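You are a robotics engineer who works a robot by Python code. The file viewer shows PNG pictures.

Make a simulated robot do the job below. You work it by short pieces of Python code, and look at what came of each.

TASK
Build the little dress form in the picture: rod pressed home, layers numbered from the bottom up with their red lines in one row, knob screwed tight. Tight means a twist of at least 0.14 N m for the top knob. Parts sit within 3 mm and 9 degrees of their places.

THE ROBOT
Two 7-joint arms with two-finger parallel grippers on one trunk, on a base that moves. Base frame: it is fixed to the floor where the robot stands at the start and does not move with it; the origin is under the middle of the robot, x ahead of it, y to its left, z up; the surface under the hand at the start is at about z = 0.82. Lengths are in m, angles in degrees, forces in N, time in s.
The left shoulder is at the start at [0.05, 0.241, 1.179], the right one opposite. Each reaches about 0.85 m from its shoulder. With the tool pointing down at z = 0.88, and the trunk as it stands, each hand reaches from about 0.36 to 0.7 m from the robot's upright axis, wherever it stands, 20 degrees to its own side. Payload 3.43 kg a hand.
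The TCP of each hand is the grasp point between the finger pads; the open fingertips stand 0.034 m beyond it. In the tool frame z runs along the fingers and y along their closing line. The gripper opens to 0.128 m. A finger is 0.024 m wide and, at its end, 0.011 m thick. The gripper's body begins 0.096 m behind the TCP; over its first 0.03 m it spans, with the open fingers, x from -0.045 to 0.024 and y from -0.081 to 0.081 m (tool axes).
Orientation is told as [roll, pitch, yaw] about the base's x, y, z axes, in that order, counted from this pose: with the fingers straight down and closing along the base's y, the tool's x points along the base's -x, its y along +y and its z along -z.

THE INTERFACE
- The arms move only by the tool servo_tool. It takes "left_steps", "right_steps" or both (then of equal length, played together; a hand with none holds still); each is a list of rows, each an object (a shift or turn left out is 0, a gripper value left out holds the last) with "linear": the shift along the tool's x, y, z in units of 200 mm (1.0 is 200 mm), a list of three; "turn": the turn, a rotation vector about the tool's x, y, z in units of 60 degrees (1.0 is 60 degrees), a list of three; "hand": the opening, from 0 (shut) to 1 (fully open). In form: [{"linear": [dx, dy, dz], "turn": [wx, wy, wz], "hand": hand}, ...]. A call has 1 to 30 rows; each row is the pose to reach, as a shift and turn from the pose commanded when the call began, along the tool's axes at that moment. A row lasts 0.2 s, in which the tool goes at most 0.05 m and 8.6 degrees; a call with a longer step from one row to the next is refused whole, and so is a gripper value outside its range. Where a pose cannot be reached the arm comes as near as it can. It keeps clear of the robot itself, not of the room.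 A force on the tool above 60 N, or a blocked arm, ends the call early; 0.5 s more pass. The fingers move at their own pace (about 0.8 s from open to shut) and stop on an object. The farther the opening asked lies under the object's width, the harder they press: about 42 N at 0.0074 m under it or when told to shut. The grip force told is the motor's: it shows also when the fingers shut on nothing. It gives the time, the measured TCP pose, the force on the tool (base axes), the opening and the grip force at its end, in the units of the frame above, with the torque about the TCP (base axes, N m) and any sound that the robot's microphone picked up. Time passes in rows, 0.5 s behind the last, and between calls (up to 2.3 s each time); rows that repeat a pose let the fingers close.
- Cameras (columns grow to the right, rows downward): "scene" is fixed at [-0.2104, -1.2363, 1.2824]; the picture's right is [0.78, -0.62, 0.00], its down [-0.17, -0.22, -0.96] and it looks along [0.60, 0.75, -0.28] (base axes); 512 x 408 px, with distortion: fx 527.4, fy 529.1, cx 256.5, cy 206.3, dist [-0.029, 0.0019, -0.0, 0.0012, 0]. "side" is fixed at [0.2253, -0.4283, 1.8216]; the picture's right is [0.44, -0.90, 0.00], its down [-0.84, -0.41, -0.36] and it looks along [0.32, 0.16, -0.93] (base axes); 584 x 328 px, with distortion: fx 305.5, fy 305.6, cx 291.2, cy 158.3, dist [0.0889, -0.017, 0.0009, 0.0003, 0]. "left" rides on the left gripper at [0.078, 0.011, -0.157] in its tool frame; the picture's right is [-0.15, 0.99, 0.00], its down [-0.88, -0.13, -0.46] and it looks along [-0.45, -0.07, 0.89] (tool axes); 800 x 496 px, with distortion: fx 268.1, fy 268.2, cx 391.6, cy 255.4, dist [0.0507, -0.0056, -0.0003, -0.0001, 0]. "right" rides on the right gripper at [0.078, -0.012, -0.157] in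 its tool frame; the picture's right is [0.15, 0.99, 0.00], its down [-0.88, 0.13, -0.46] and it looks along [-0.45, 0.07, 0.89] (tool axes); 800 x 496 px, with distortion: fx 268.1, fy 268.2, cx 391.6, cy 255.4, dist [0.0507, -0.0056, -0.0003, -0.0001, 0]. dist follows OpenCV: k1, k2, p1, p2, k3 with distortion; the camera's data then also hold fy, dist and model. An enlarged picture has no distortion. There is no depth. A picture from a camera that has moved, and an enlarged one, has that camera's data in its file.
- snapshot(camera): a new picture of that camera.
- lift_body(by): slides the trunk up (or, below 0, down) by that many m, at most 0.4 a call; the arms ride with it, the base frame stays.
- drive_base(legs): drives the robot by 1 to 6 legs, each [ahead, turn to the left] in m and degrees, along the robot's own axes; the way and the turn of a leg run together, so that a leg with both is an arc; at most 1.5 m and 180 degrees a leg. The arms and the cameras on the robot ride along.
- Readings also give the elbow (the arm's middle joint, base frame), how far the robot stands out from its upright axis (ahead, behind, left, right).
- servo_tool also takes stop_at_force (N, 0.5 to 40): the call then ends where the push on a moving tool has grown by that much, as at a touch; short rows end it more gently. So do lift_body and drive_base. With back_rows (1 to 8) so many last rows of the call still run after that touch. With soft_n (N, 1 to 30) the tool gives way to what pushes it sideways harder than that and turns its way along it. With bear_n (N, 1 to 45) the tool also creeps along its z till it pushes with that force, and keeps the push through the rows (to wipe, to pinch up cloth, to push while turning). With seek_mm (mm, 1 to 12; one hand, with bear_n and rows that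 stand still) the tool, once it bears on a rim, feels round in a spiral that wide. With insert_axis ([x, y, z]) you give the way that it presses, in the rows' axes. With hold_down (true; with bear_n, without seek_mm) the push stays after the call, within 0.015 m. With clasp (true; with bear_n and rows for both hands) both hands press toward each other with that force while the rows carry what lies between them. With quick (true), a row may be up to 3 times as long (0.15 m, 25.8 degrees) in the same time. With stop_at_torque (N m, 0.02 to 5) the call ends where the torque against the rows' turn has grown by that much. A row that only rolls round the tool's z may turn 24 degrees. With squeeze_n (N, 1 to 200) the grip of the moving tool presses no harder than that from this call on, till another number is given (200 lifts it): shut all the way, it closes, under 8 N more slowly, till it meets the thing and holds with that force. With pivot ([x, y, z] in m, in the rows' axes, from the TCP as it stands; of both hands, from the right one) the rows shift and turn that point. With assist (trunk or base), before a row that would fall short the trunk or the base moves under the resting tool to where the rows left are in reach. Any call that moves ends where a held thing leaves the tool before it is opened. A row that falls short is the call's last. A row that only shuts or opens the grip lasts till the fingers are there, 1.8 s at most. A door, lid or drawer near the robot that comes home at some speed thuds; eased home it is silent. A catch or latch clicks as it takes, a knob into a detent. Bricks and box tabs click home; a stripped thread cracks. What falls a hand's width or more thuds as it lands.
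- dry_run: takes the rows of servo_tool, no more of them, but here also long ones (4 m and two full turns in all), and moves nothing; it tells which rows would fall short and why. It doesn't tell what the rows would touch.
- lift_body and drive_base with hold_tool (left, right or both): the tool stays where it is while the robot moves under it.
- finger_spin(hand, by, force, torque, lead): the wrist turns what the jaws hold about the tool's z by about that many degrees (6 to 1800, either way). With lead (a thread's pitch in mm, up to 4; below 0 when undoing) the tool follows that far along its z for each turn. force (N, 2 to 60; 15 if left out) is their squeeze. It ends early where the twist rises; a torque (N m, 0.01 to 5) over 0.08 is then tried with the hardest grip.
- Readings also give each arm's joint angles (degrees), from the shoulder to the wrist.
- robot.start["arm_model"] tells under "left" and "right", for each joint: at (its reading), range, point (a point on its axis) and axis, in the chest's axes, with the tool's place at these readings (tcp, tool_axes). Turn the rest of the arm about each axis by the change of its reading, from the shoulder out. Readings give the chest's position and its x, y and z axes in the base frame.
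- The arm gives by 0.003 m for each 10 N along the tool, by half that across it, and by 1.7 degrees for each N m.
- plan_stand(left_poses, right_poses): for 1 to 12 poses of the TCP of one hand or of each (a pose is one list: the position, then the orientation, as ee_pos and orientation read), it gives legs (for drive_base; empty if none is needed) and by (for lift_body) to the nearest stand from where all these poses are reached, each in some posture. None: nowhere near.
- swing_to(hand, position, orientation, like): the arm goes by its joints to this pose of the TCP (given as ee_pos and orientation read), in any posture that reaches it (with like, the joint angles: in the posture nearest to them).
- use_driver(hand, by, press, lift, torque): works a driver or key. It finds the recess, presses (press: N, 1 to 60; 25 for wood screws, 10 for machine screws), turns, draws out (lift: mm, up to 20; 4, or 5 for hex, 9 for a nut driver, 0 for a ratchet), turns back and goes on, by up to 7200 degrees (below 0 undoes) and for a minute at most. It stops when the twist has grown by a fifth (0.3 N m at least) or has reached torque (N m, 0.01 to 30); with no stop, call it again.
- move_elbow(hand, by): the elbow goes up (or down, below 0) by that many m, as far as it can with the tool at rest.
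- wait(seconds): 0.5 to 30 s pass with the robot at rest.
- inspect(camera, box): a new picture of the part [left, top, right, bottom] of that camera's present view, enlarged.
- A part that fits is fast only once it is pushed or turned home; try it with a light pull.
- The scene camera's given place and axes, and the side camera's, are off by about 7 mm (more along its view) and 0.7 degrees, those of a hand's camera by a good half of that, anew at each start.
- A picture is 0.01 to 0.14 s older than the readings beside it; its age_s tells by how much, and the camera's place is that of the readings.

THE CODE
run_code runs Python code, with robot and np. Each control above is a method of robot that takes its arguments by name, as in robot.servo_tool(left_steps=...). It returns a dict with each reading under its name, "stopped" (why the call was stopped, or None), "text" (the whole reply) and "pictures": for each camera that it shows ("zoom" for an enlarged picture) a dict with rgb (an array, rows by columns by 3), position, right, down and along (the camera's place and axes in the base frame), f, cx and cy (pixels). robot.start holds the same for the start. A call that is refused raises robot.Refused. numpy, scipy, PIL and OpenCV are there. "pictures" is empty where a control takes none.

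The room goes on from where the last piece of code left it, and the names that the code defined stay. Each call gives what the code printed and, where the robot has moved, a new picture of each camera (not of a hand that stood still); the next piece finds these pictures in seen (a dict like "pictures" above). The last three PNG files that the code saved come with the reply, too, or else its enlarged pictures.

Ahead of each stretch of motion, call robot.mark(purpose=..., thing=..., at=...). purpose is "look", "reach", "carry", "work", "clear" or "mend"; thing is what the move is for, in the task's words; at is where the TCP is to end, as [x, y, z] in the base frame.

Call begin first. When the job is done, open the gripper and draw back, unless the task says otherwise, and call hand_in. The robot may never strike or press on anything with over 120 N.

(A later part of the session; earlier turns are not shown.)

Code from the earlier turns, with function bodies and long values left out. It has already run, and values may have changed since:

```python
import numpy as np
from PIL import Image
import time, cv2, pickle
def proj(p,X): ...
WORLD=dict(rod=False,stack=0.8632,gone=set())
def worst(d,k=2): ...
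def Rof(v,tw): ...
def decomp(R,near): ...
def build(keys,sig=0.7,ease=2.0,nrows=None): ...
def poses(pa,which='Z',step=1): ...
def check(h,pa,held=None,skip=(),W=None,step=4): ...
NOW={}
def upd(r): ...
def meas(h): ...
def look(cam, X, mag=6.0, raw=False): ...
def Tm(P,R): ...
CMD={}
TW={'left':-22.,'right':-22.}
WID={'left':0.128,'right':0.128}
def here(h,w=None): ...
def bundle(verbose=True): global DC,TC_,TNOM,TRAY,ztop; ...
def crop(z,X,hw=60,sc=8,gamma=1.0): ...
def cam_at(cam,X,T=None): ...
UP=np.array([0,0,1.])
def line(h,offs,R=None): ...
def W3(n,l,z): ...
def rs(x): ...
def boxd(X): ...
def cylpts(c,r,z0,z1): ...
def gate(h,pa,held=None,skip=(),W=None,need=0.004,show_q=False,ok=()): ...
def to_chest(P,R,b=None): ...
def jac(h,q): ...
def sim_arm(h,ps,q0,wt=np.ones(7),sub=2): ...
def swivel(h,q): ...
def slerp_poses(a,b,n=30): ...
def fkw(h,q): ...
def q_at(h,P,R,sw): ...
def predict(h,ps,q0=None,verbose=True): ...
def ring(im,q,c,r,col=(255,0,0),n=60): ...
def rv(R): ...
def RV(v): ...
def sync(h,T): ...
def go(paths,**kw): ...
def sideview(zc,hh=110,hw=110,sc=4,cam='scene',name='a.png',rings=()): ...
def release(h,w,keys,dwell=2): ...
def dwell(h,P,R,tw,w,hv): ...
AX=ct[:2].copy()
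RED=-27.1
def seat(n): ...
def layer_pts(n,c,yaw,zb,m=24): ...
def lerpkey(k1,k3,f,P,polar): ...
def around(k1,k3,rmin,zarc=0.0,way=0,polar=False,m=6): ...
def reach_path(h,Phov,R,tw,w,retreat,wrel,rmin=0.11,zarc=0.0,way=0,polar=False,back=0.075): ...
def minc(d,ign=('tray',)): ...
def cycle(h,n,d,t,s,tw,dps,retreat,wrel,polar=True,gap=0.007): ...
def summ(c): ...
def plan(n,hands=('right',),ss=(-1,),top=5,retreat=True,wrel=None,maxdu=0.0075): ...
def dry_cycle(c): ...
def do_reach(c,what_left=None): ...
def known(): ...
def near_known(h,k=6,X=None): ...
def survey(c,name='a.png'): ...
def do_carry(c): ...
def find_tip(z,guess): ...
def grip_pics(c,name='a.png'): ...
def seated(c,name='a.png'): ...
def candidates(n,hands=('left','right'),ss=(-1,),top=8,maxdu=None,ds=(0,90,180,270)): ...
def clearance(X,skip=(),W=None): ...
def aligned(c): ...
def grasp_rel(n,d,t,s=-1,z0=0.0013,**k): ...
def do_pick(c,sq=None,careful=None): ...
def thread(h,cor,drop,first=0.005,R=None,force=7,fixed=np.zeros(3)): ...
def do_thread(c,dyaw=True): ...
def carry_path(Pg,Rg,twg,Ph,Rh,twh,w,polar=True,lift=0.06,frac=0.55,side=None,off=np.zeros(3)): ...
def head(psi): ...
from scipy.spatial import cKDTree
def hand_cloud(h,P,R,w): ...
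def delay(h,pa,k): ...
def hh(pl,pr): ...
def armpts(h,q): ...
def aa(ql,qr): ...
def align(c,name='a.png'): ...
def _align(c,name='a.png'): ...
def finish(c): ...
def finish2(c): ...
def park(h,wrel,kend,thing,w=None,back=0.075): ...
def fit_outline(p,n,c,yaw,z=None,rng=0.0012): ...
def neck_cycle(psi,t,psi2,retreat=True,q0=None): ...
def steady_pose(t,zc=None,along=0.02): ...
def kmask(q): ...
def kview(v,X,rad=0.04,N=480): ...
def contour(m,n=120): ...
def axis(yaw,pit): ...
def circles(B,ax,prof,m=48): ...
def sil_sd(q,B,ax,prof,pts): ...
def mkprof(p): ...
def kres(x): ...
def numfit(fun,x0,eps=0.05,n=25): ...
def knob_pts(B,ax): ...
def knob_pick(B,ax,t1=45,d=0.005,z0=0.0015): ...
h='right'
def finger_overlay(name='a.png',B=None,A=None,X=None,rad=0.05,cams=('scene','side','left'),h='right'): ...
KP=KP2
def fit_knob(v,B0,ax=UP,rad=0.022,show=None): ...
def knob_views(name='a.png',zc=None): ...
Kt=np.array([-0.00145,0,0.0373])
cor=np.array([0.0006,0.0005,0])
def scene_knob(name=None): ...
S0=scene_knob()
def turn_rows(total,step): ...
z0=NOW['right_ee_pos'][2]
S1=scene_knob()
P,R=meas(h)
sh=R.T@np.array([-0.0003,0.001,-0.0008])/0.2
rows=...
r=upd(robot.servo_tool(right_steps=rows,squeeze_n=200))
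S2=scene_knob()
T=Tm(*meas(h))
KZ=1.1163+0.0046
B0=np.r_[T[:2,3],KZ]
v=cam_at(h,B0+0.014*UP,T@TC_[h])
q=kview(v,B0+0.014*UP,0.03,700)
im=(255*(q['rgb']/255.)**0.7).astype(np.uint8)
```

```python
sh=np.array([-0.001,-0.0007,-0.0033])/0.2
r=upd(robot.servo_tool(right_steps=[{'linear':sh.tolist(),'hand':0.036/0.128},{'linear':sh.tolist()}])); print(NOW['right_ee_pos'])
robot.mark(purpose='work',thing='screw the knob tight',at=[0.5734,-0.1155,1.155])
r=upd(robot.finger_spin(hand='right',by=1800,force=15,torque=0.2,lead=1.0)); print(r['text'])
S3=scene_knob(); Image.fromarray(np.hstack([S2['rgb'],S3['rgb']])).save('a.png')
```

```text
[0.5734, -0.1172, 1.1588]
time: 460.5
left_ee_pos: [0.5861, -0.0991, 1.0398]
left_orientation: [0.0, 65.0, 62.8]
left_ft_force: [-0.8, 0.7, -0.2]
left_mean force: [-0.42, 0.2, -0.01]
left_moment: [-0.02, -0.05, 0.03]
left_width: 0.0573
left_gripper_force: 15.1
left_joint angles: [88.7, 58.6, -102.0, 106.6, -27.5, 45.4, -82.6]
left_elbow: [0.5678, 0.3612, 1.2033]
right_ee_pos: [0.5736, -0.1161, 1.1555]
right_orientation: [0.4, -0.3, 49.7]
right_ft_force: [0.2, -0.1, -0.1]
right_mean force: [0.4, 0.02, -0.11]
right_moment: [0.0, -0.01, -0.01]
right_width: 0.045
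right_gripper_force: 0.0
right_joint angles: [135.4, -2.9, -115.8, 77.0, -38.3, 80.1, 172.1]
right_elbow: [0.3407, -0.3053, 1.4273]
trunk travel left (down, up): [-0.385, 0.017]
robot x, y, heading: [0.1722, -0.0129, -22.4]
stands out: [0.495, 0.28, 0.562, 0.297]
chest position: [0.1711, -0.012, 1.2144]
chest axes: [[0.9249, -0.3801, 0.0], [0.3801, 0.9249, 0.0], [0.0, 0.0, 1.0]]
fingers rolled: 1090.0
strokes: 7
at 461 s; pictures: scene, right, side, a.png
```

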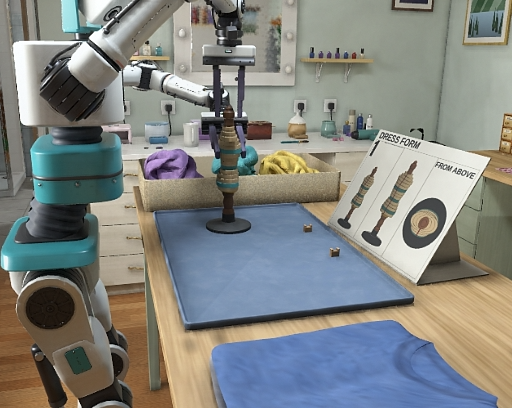

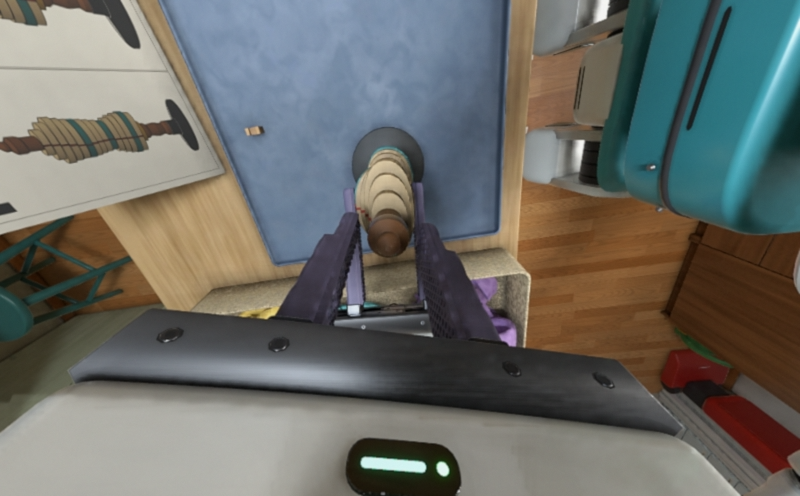

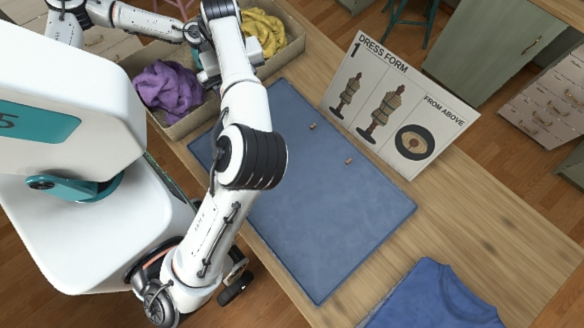

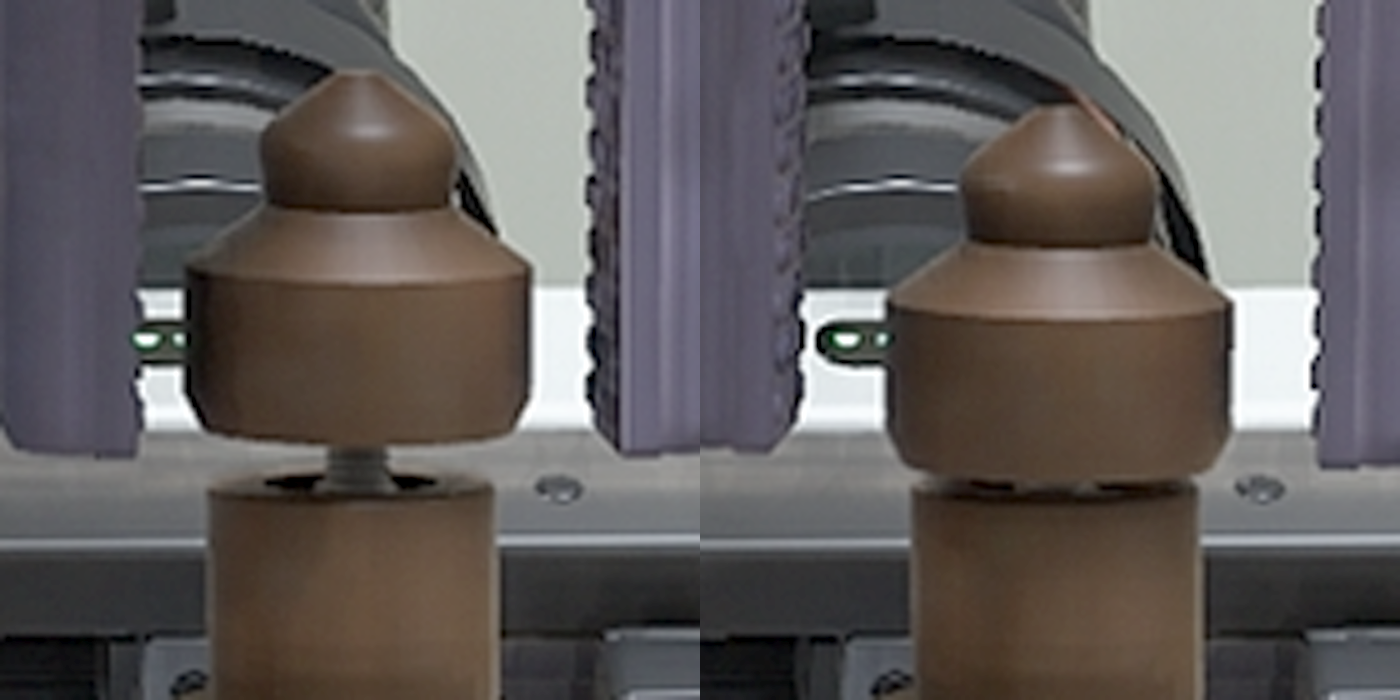

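```python
print(r['stopped'],[k for k in r if k not in ('pictures','text')])
r=upd(robot.finger_spin(hand='right',by=900,force=15,torque=0.2,lead=1.0)); print(r['stopped']); print(r['text'])
S4=scene_knob(); Image.fromarray(np.hstack([S3['rgb'],S4['rgb']])).save('a.png')
```

```text
None ['stopped', 'time', 'left_ee_pos', 'left_orientation', 'left_ft_force', 'left_mean force', 'left_moment', 'left_width', 'left_gripper_force', 'left_joint angles', 'left_elbow', 'right_ee_pos', 'right_orientation', 'right_ft_force', 'right_mean force', 'right_moment', 'right_width', 'right_gripper_force', 'right_joint angles', 'right_elbow', 'trunk travel left (down, up)', 'robot x, y, heading', 'stands out', 'chest position', 'chest axes', 'fingers rolled', 'strokes']
the twist at the wrist rose to the torque asked for
time: 495.2
left_ee_pos: [0.5862, -0.0991, 1.0398]
left_orientation: [0.0, 65.0, 62.8]
left_ft_force: [-0.5, 0.2, 0.3]
left_mean force: [0.05, 0.07, 0.17]
left_moment: [0.01, -0.05, 0.03]
left_width: 0.0573
left_gripper_force: 15.2
left_joint angles: [88.7, 58.6, -102.0, 106.6, -27.5, 45.4, -82.6]
left_elbow: [0.5678, 0.3612, 1.2033]
right_ee_pos: [0.5737, -0.1161, 1.1554]
right_orientation: [-0.3, 0.2, -134.6]
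right_ft_force: [-0.1, -0.2, -0.7]
right_mean force: [0.1, -0.04, -0.03]
right_moment: [0.01, 0.04, -0.01]
right_width: 0.0455
right_gripper_force: 0.0
right_joint angles: [112.9, 1.4, -85.7, 77.1, -68.4, 99.1, 10.5]
right_elbow: [0.3912, -0.3513, 1.335]
trunk travel left (down, up): [-0.384, 0.017]
robot x, y, heading: [0.1722, -0.0129, -22.4]
stands out: [0.495, 0.28, 0.562, 0.295]
chest position: [0.1711, -0.012, 1.2144]
chest axes: [[0.9249, -0.3801, 0.0], [0.3801, 0.9249, 0.0], [0.0, 0.0, 1.0]]
fingers rolled: 174.0
strokes: 4
stopped: the twist at the wrist rose to the torque asked for
at 495 s; pictures: scene, right, side, a.png
```

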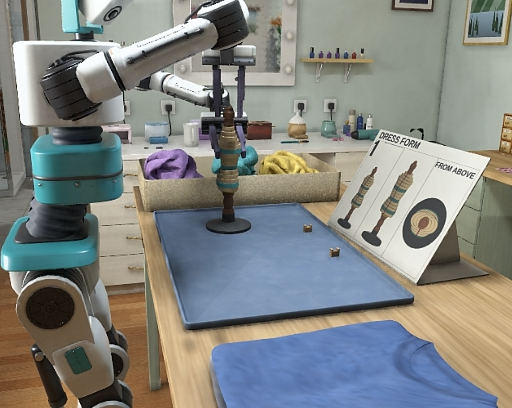

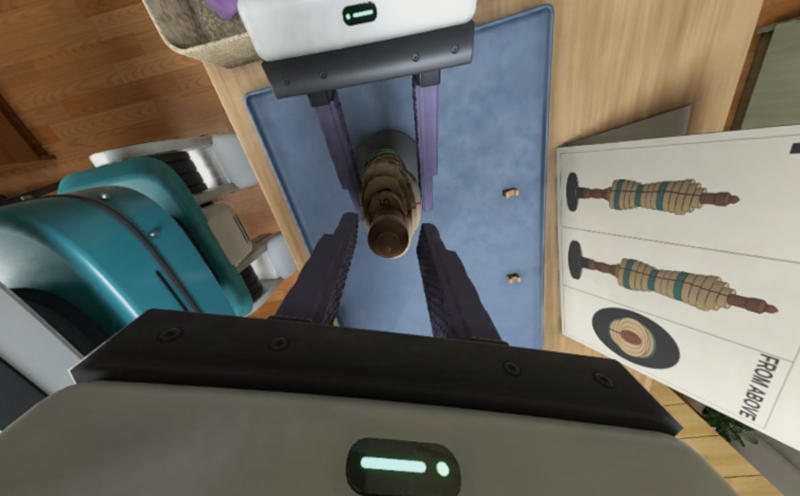

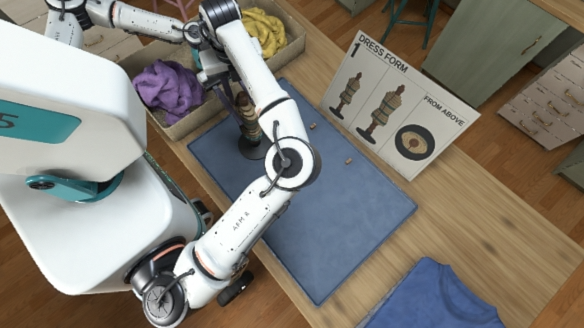

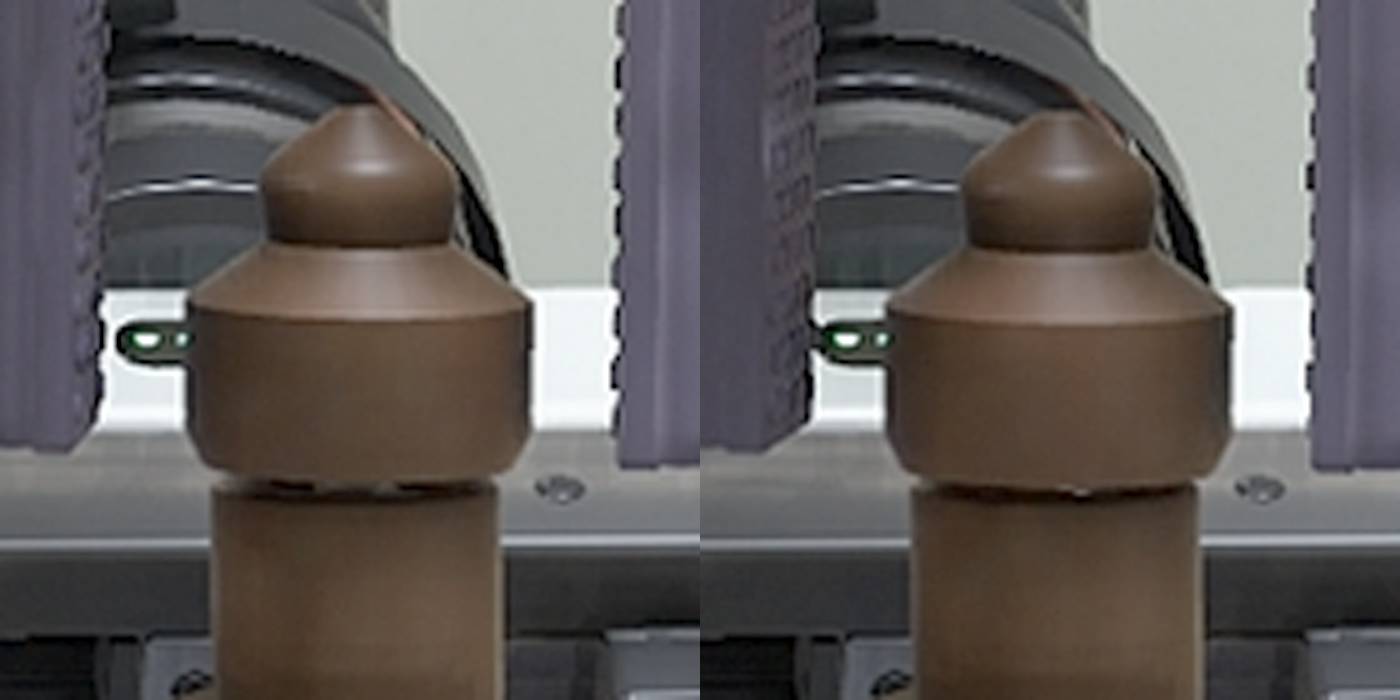

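```python
X=np.r_[AX,1.118]; v=cam_at('left',X,Tm(*meas('left'))@TC_['left']); a1=np.array(Image.fromarray((255*(v['rgb']/255.)**0.6).astype(np.uint8)))
acc=np.mean([look('scene',X)['rgb'].astype(float) for _ in range(4)],0); z=look('scene',X); z['rgb']=acc.astype(np.uint8); q=crop(z,X,(45,28),9,0.55); im=q['rgb']
ring(im,q,np.r_[AX,1.1163],0.0118,(255,0,0),40)
Image.fromarray(np.hstack([a1,im[:a1.shape[0]]])).save('a.png')
v=robot.inspect(camera='right',box=[660,170,793,330])['pictures']['zoom']; Image.fromarray(v['rgb']).rotate(90,expand=True).save('b.png')
print(a1.shape,im.shape,q['f']/np.linalg.norm(np.array(q['position'])-X)*0.001)
```

```text
(499, 800, 3) (504, 810, 3) 20.665603282026506
at 495 s; pictures: a.png, b.png
```

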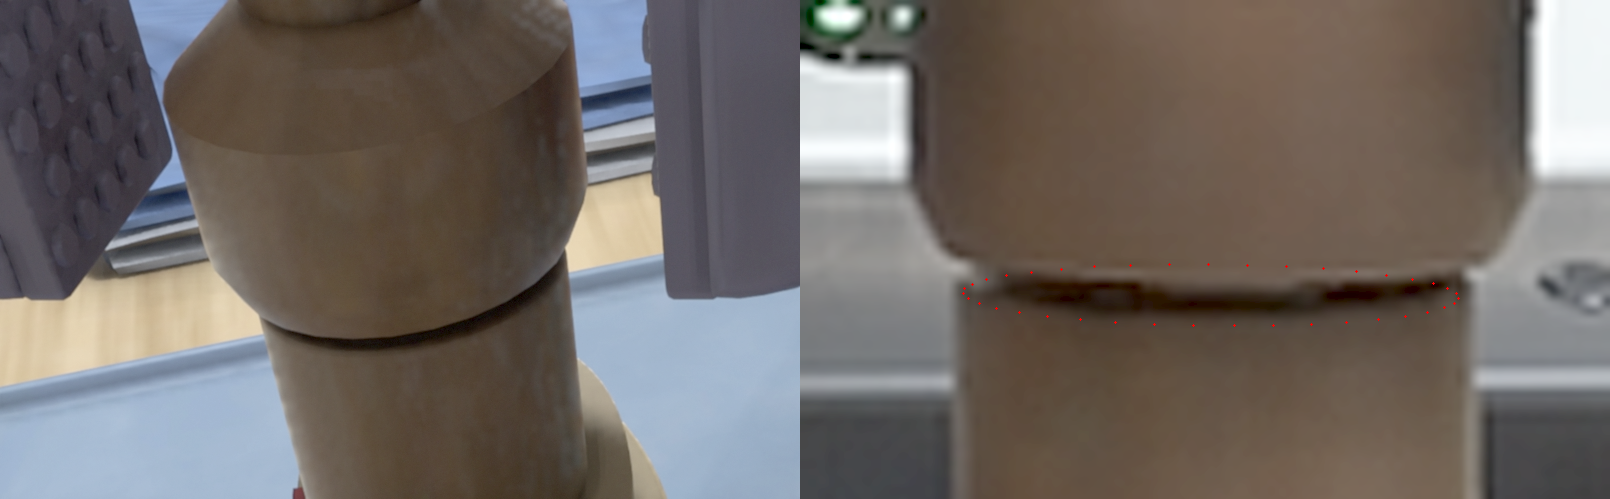

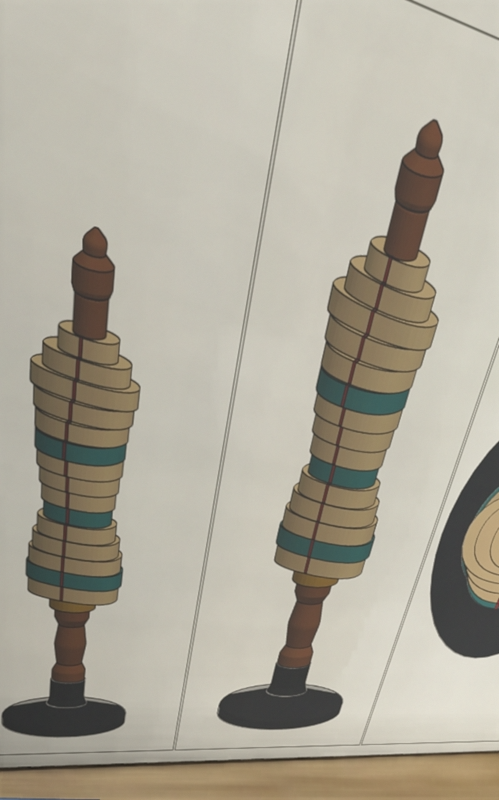

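```python
for hh_ in ('left','right'):
    P,R=meas(hh_); CMD[hh_]=(P,R)
TW['right']=decomp(CMD['right'][1],-135)[2]; WID['right']=0.0455; print(TW)
WORLD['rodtop']=1.149
Pr,Rr=CMD['right']; Pe=np.array([0.64,-0.30,1.17])
k0=here('right',0.0455); pr=build([k0,dict(k0,P=Pr+0.05*UP,slow=2),dict(k0,P=Pr+0.055*UP+0.3*(Pe-Pr)*[1,1,0]),dict(k0,P=Pe)],sig=0.5); pr['hv']=[None]*len(pr['Z'])
Pl,Rl=CMD['left']; Ple=Pl-0.14*Rl[:,2]
pl=release('left',0.08,[dict(here('left',0.08),P=Pl-0.05*Rl[:,2],slow=2),dict(here('left',0.08),P=Ple)],dwell=3)
kc=cKDTree(np.vstack([circles(np.r_[AX,1.1175],UP,KP,32).reshape(-1,3),cylpts(AX,0.015,1.118,1.132)]))
print('knob gap',min(kc.query(hand_cloud('right',y[:3],Rof(y[3:5],y[5]),0.0455))[0].min() for y in pr['Y']))
cr=check('right',pr,W=WORLD); cl=check('left',pl,W=WORLD); d=go({'left':pl,'right':pr},dry=True); predict('right',poses(pr)); print(len(pr['Z']),len(pl['Z']),worst(cr,3),worst(cl,3),d,hh(poses(pl),poses(pr)).min())
assert d=='every row is in reach' and minc(cr,('tray',))>0.005 and minc(cl,('tray',))>0.005
robot.mark(purpose='clear',thing='dress form',at=Pe.tolist())
r=go({'left':pl,'right':pr},squeeze_n=200)
X=np.r_[AX,0.99]; v=robot.inspect(camera='scene',box=[160,95,300,240])['pictures']['zoom']; Image.fromarray(v['rgb']).save('a.png')
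```

```text
{'left': np.float64(62.9), 'right': -134.59947639949652}
knob gap 0.007297050320399122
{'margin': 9, 'joint': np.int64(6), 'row': np.int64(4), 'arm_rod': np.float64(0.262), 'elbow_z': np.float64(1.32), 'sw': 95, 'q': [111, 13, -89, 59, -75, 105, -20], 'step': 6}
9 10 [('rod', 15.6), ('stack', 24.8), ('foot', 188.3)] [('stack', 9.2), ('rod', 29.7), ('foot', 83.1)] every row is in reach 0.063
t 497.7 stopped: None chest z 1.2169
left [0.6447 0.0117 1.1002] err [ 0.5 -2.1  1.2] [ 0.   0.  -0.1] F [0.1, -0.2, -0.1] M [-0.02, -0.01, 0.0] w 0.0801 0.1 q [92.7, 71.0, -96.6, 96.8, -24.8, 69.4, -84.7] elbow [0.5273, 0.4125, 1.22]
right [ 0.6413 -0.3004  1.1705] err [ 1.3 -0.4  0.5] [0. 0. 0.] F [-1.2, 0.0, 0.1] M [-0.02, 0.0, -0.03] w 0.0455 0.1 q [112.1, 12.7, -92.4, 58.4, -72.4, 103.1, -20.5] elbow [0.3703, -0.4064, 1.3328]
  > left joints allow a turn about the tool's z of: [90.0, -270.0]
  > right joints allow a turn about the tool's z of: [200.0, -150.0]
at 498 s; pictures: scene, right, left, side, a.png
```

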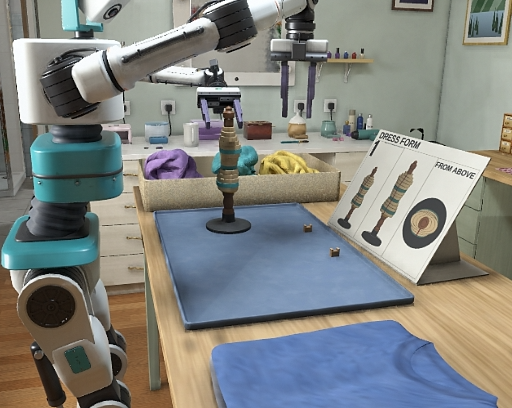

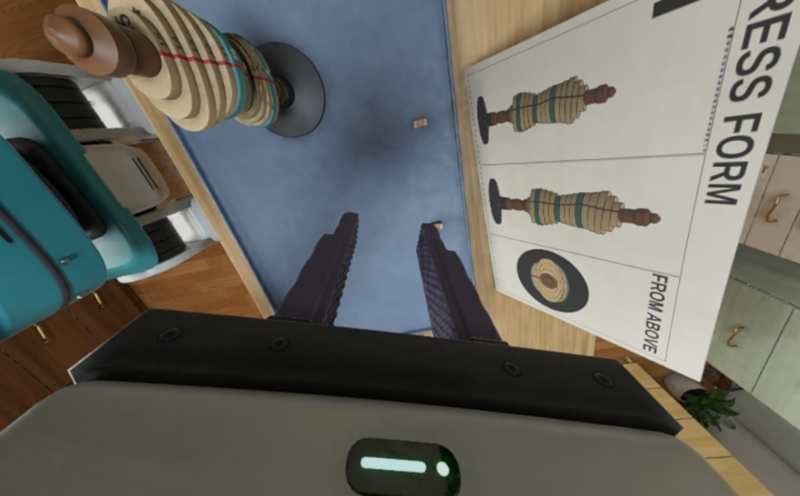

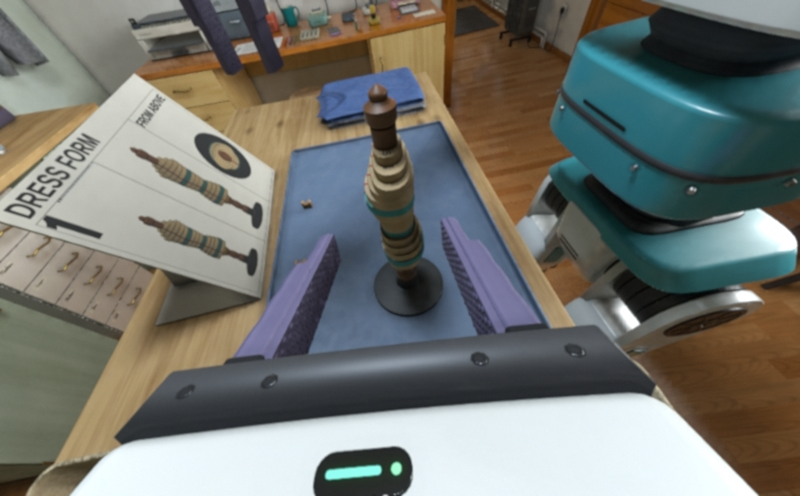

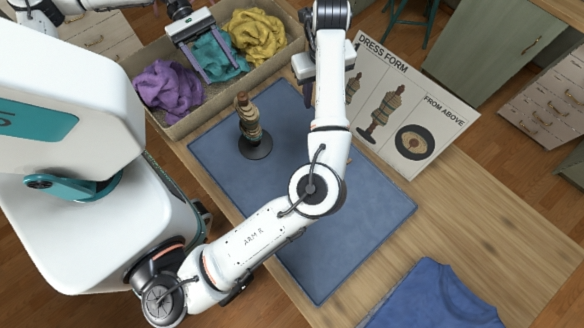

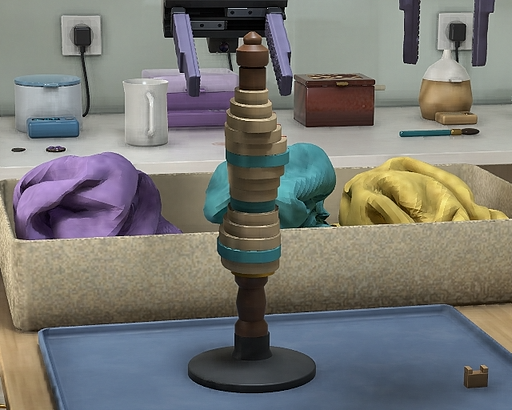

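```python
v=robot.inspect(camera='right',box=[120,0,330,135])['pictures']['zoom']; im=(255*(v['rgb']/255.)**0.7).astype(np.uint8)
Image.fromarray(im).rotate(-90,expand=True).resize((im.shape[0]*3//2,im.shape[1]*3//2),Image.LANCZOS).save('a.png')
ims=[]
for zc in (1.095,0.985,0.875):
    X=np.r_[AX,zc]; q=crop(look('scene',X),X,(150,150),2,0.7); im=q['rgb']
    for n in range(1,16):
        for a in proj(q,layer_pts(n,np.r_[AX,0],RED,seat(n),40)[40:]): 
            if n in (1,6,10,15): cv2.circle(im,(int(a[0]),int(a[1])),1,(255,0,0),-1)
    ims.append(im)
Image.fromarray(np.hstack(ims)).save('b.png')
s0=robot.start['pictures']; Image.fromarray(np.vstack([np.hstack([s0['side']['rgb'],seen['side']['rgb']]),np.pad(np.hstack([s0['scene']['rgb'],seen['scene']['rgb']]),((0,0),(0,144),(0,0)))])).save('c.png')
```

```text
at 498 s; pictures: a.png, b.png, c.png
```

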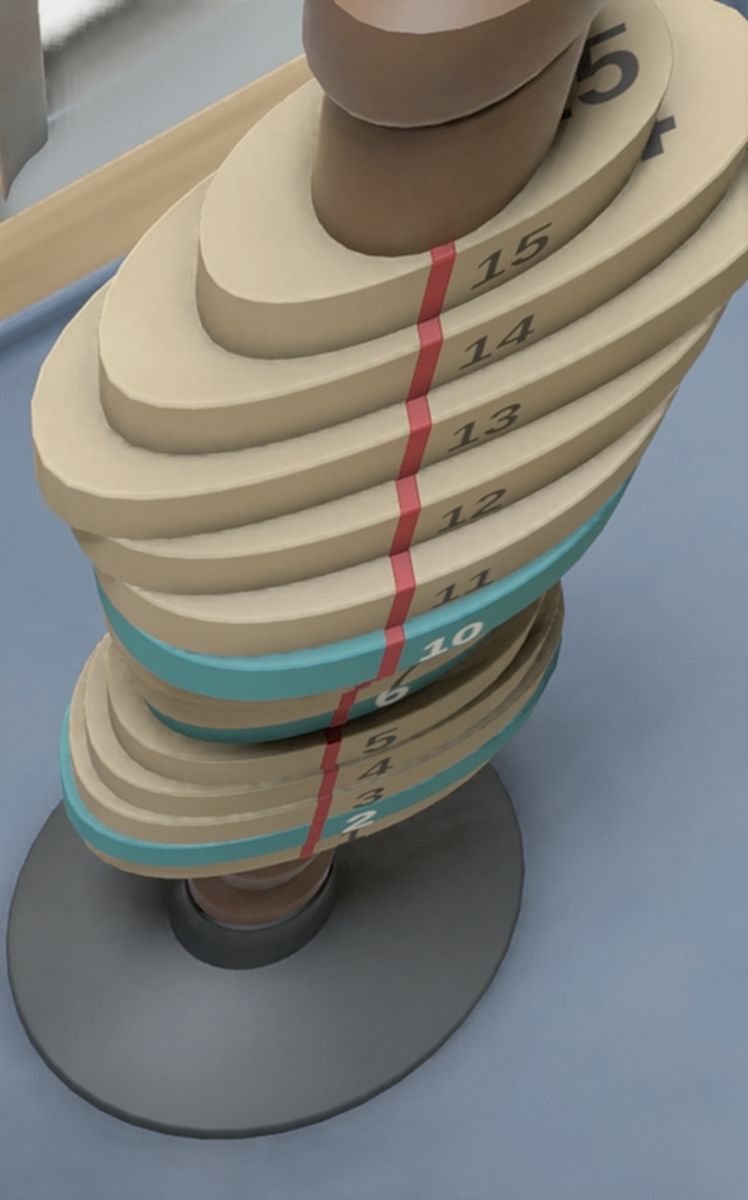

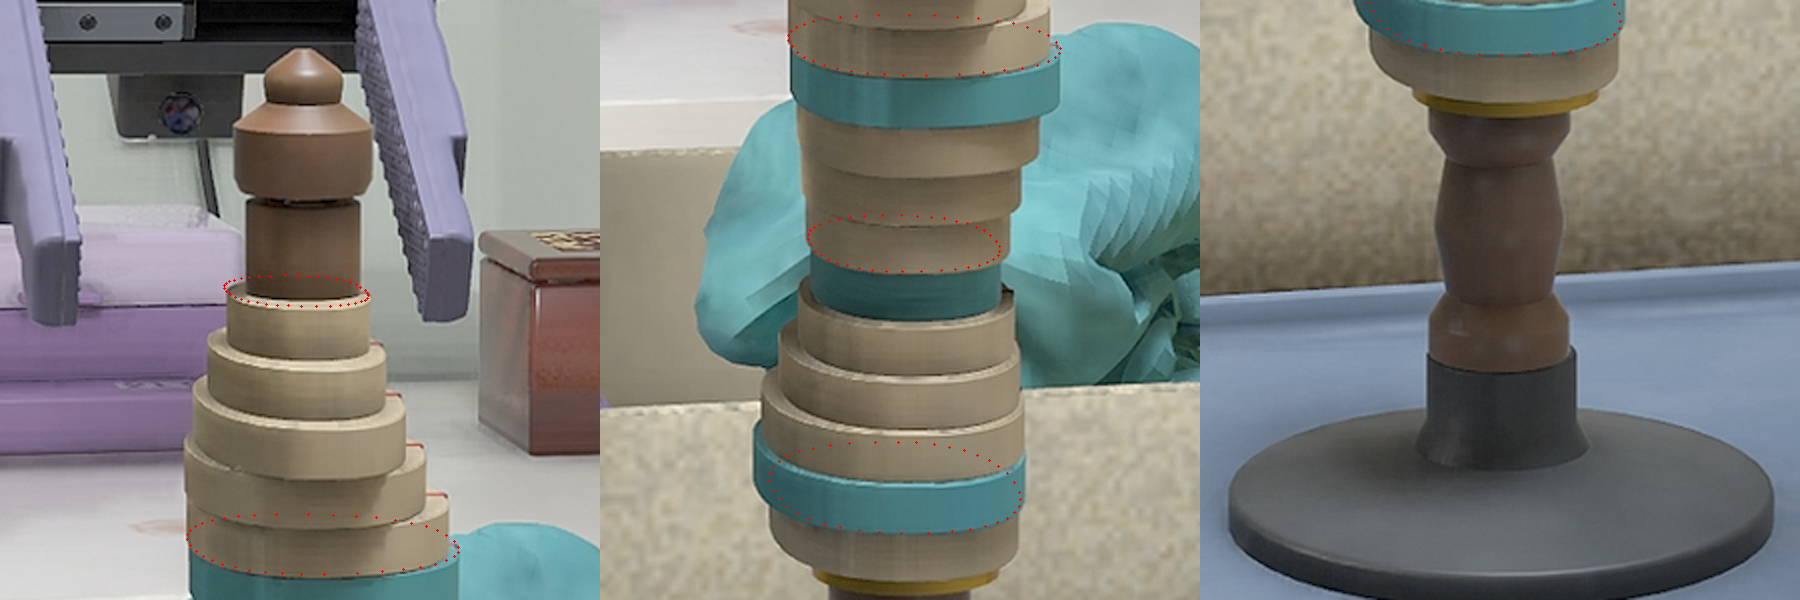

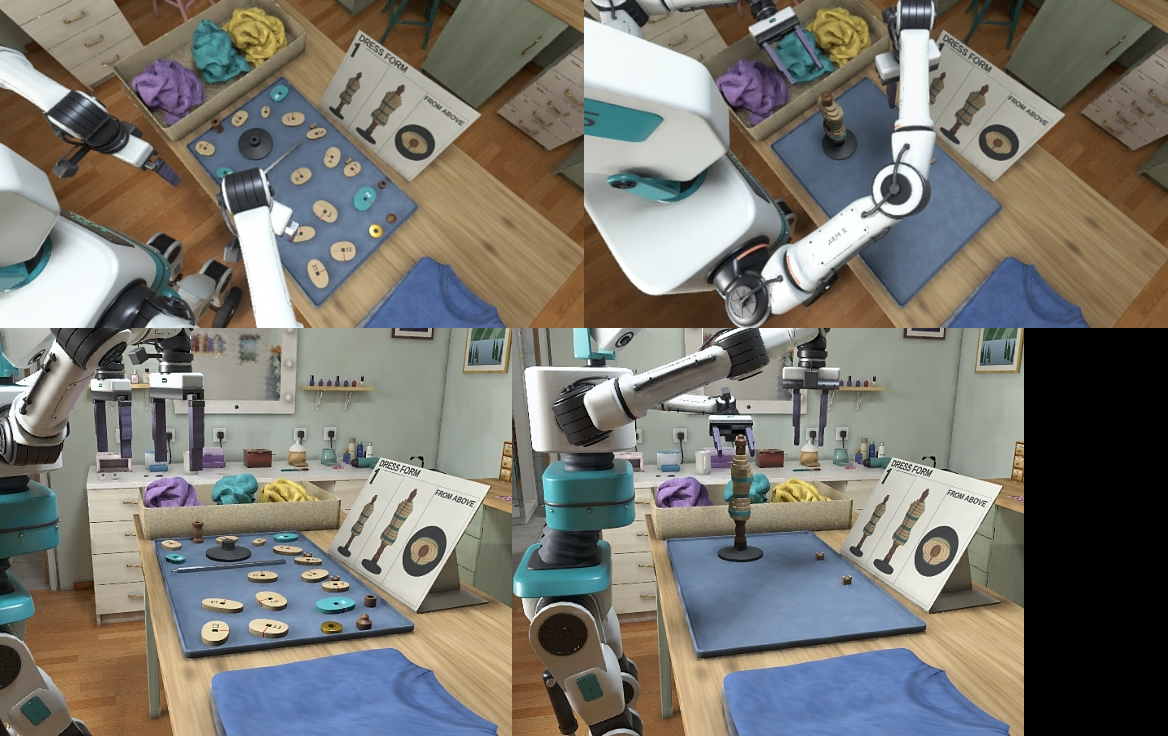

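Request:
hand_in()

```text
Handed in.
```

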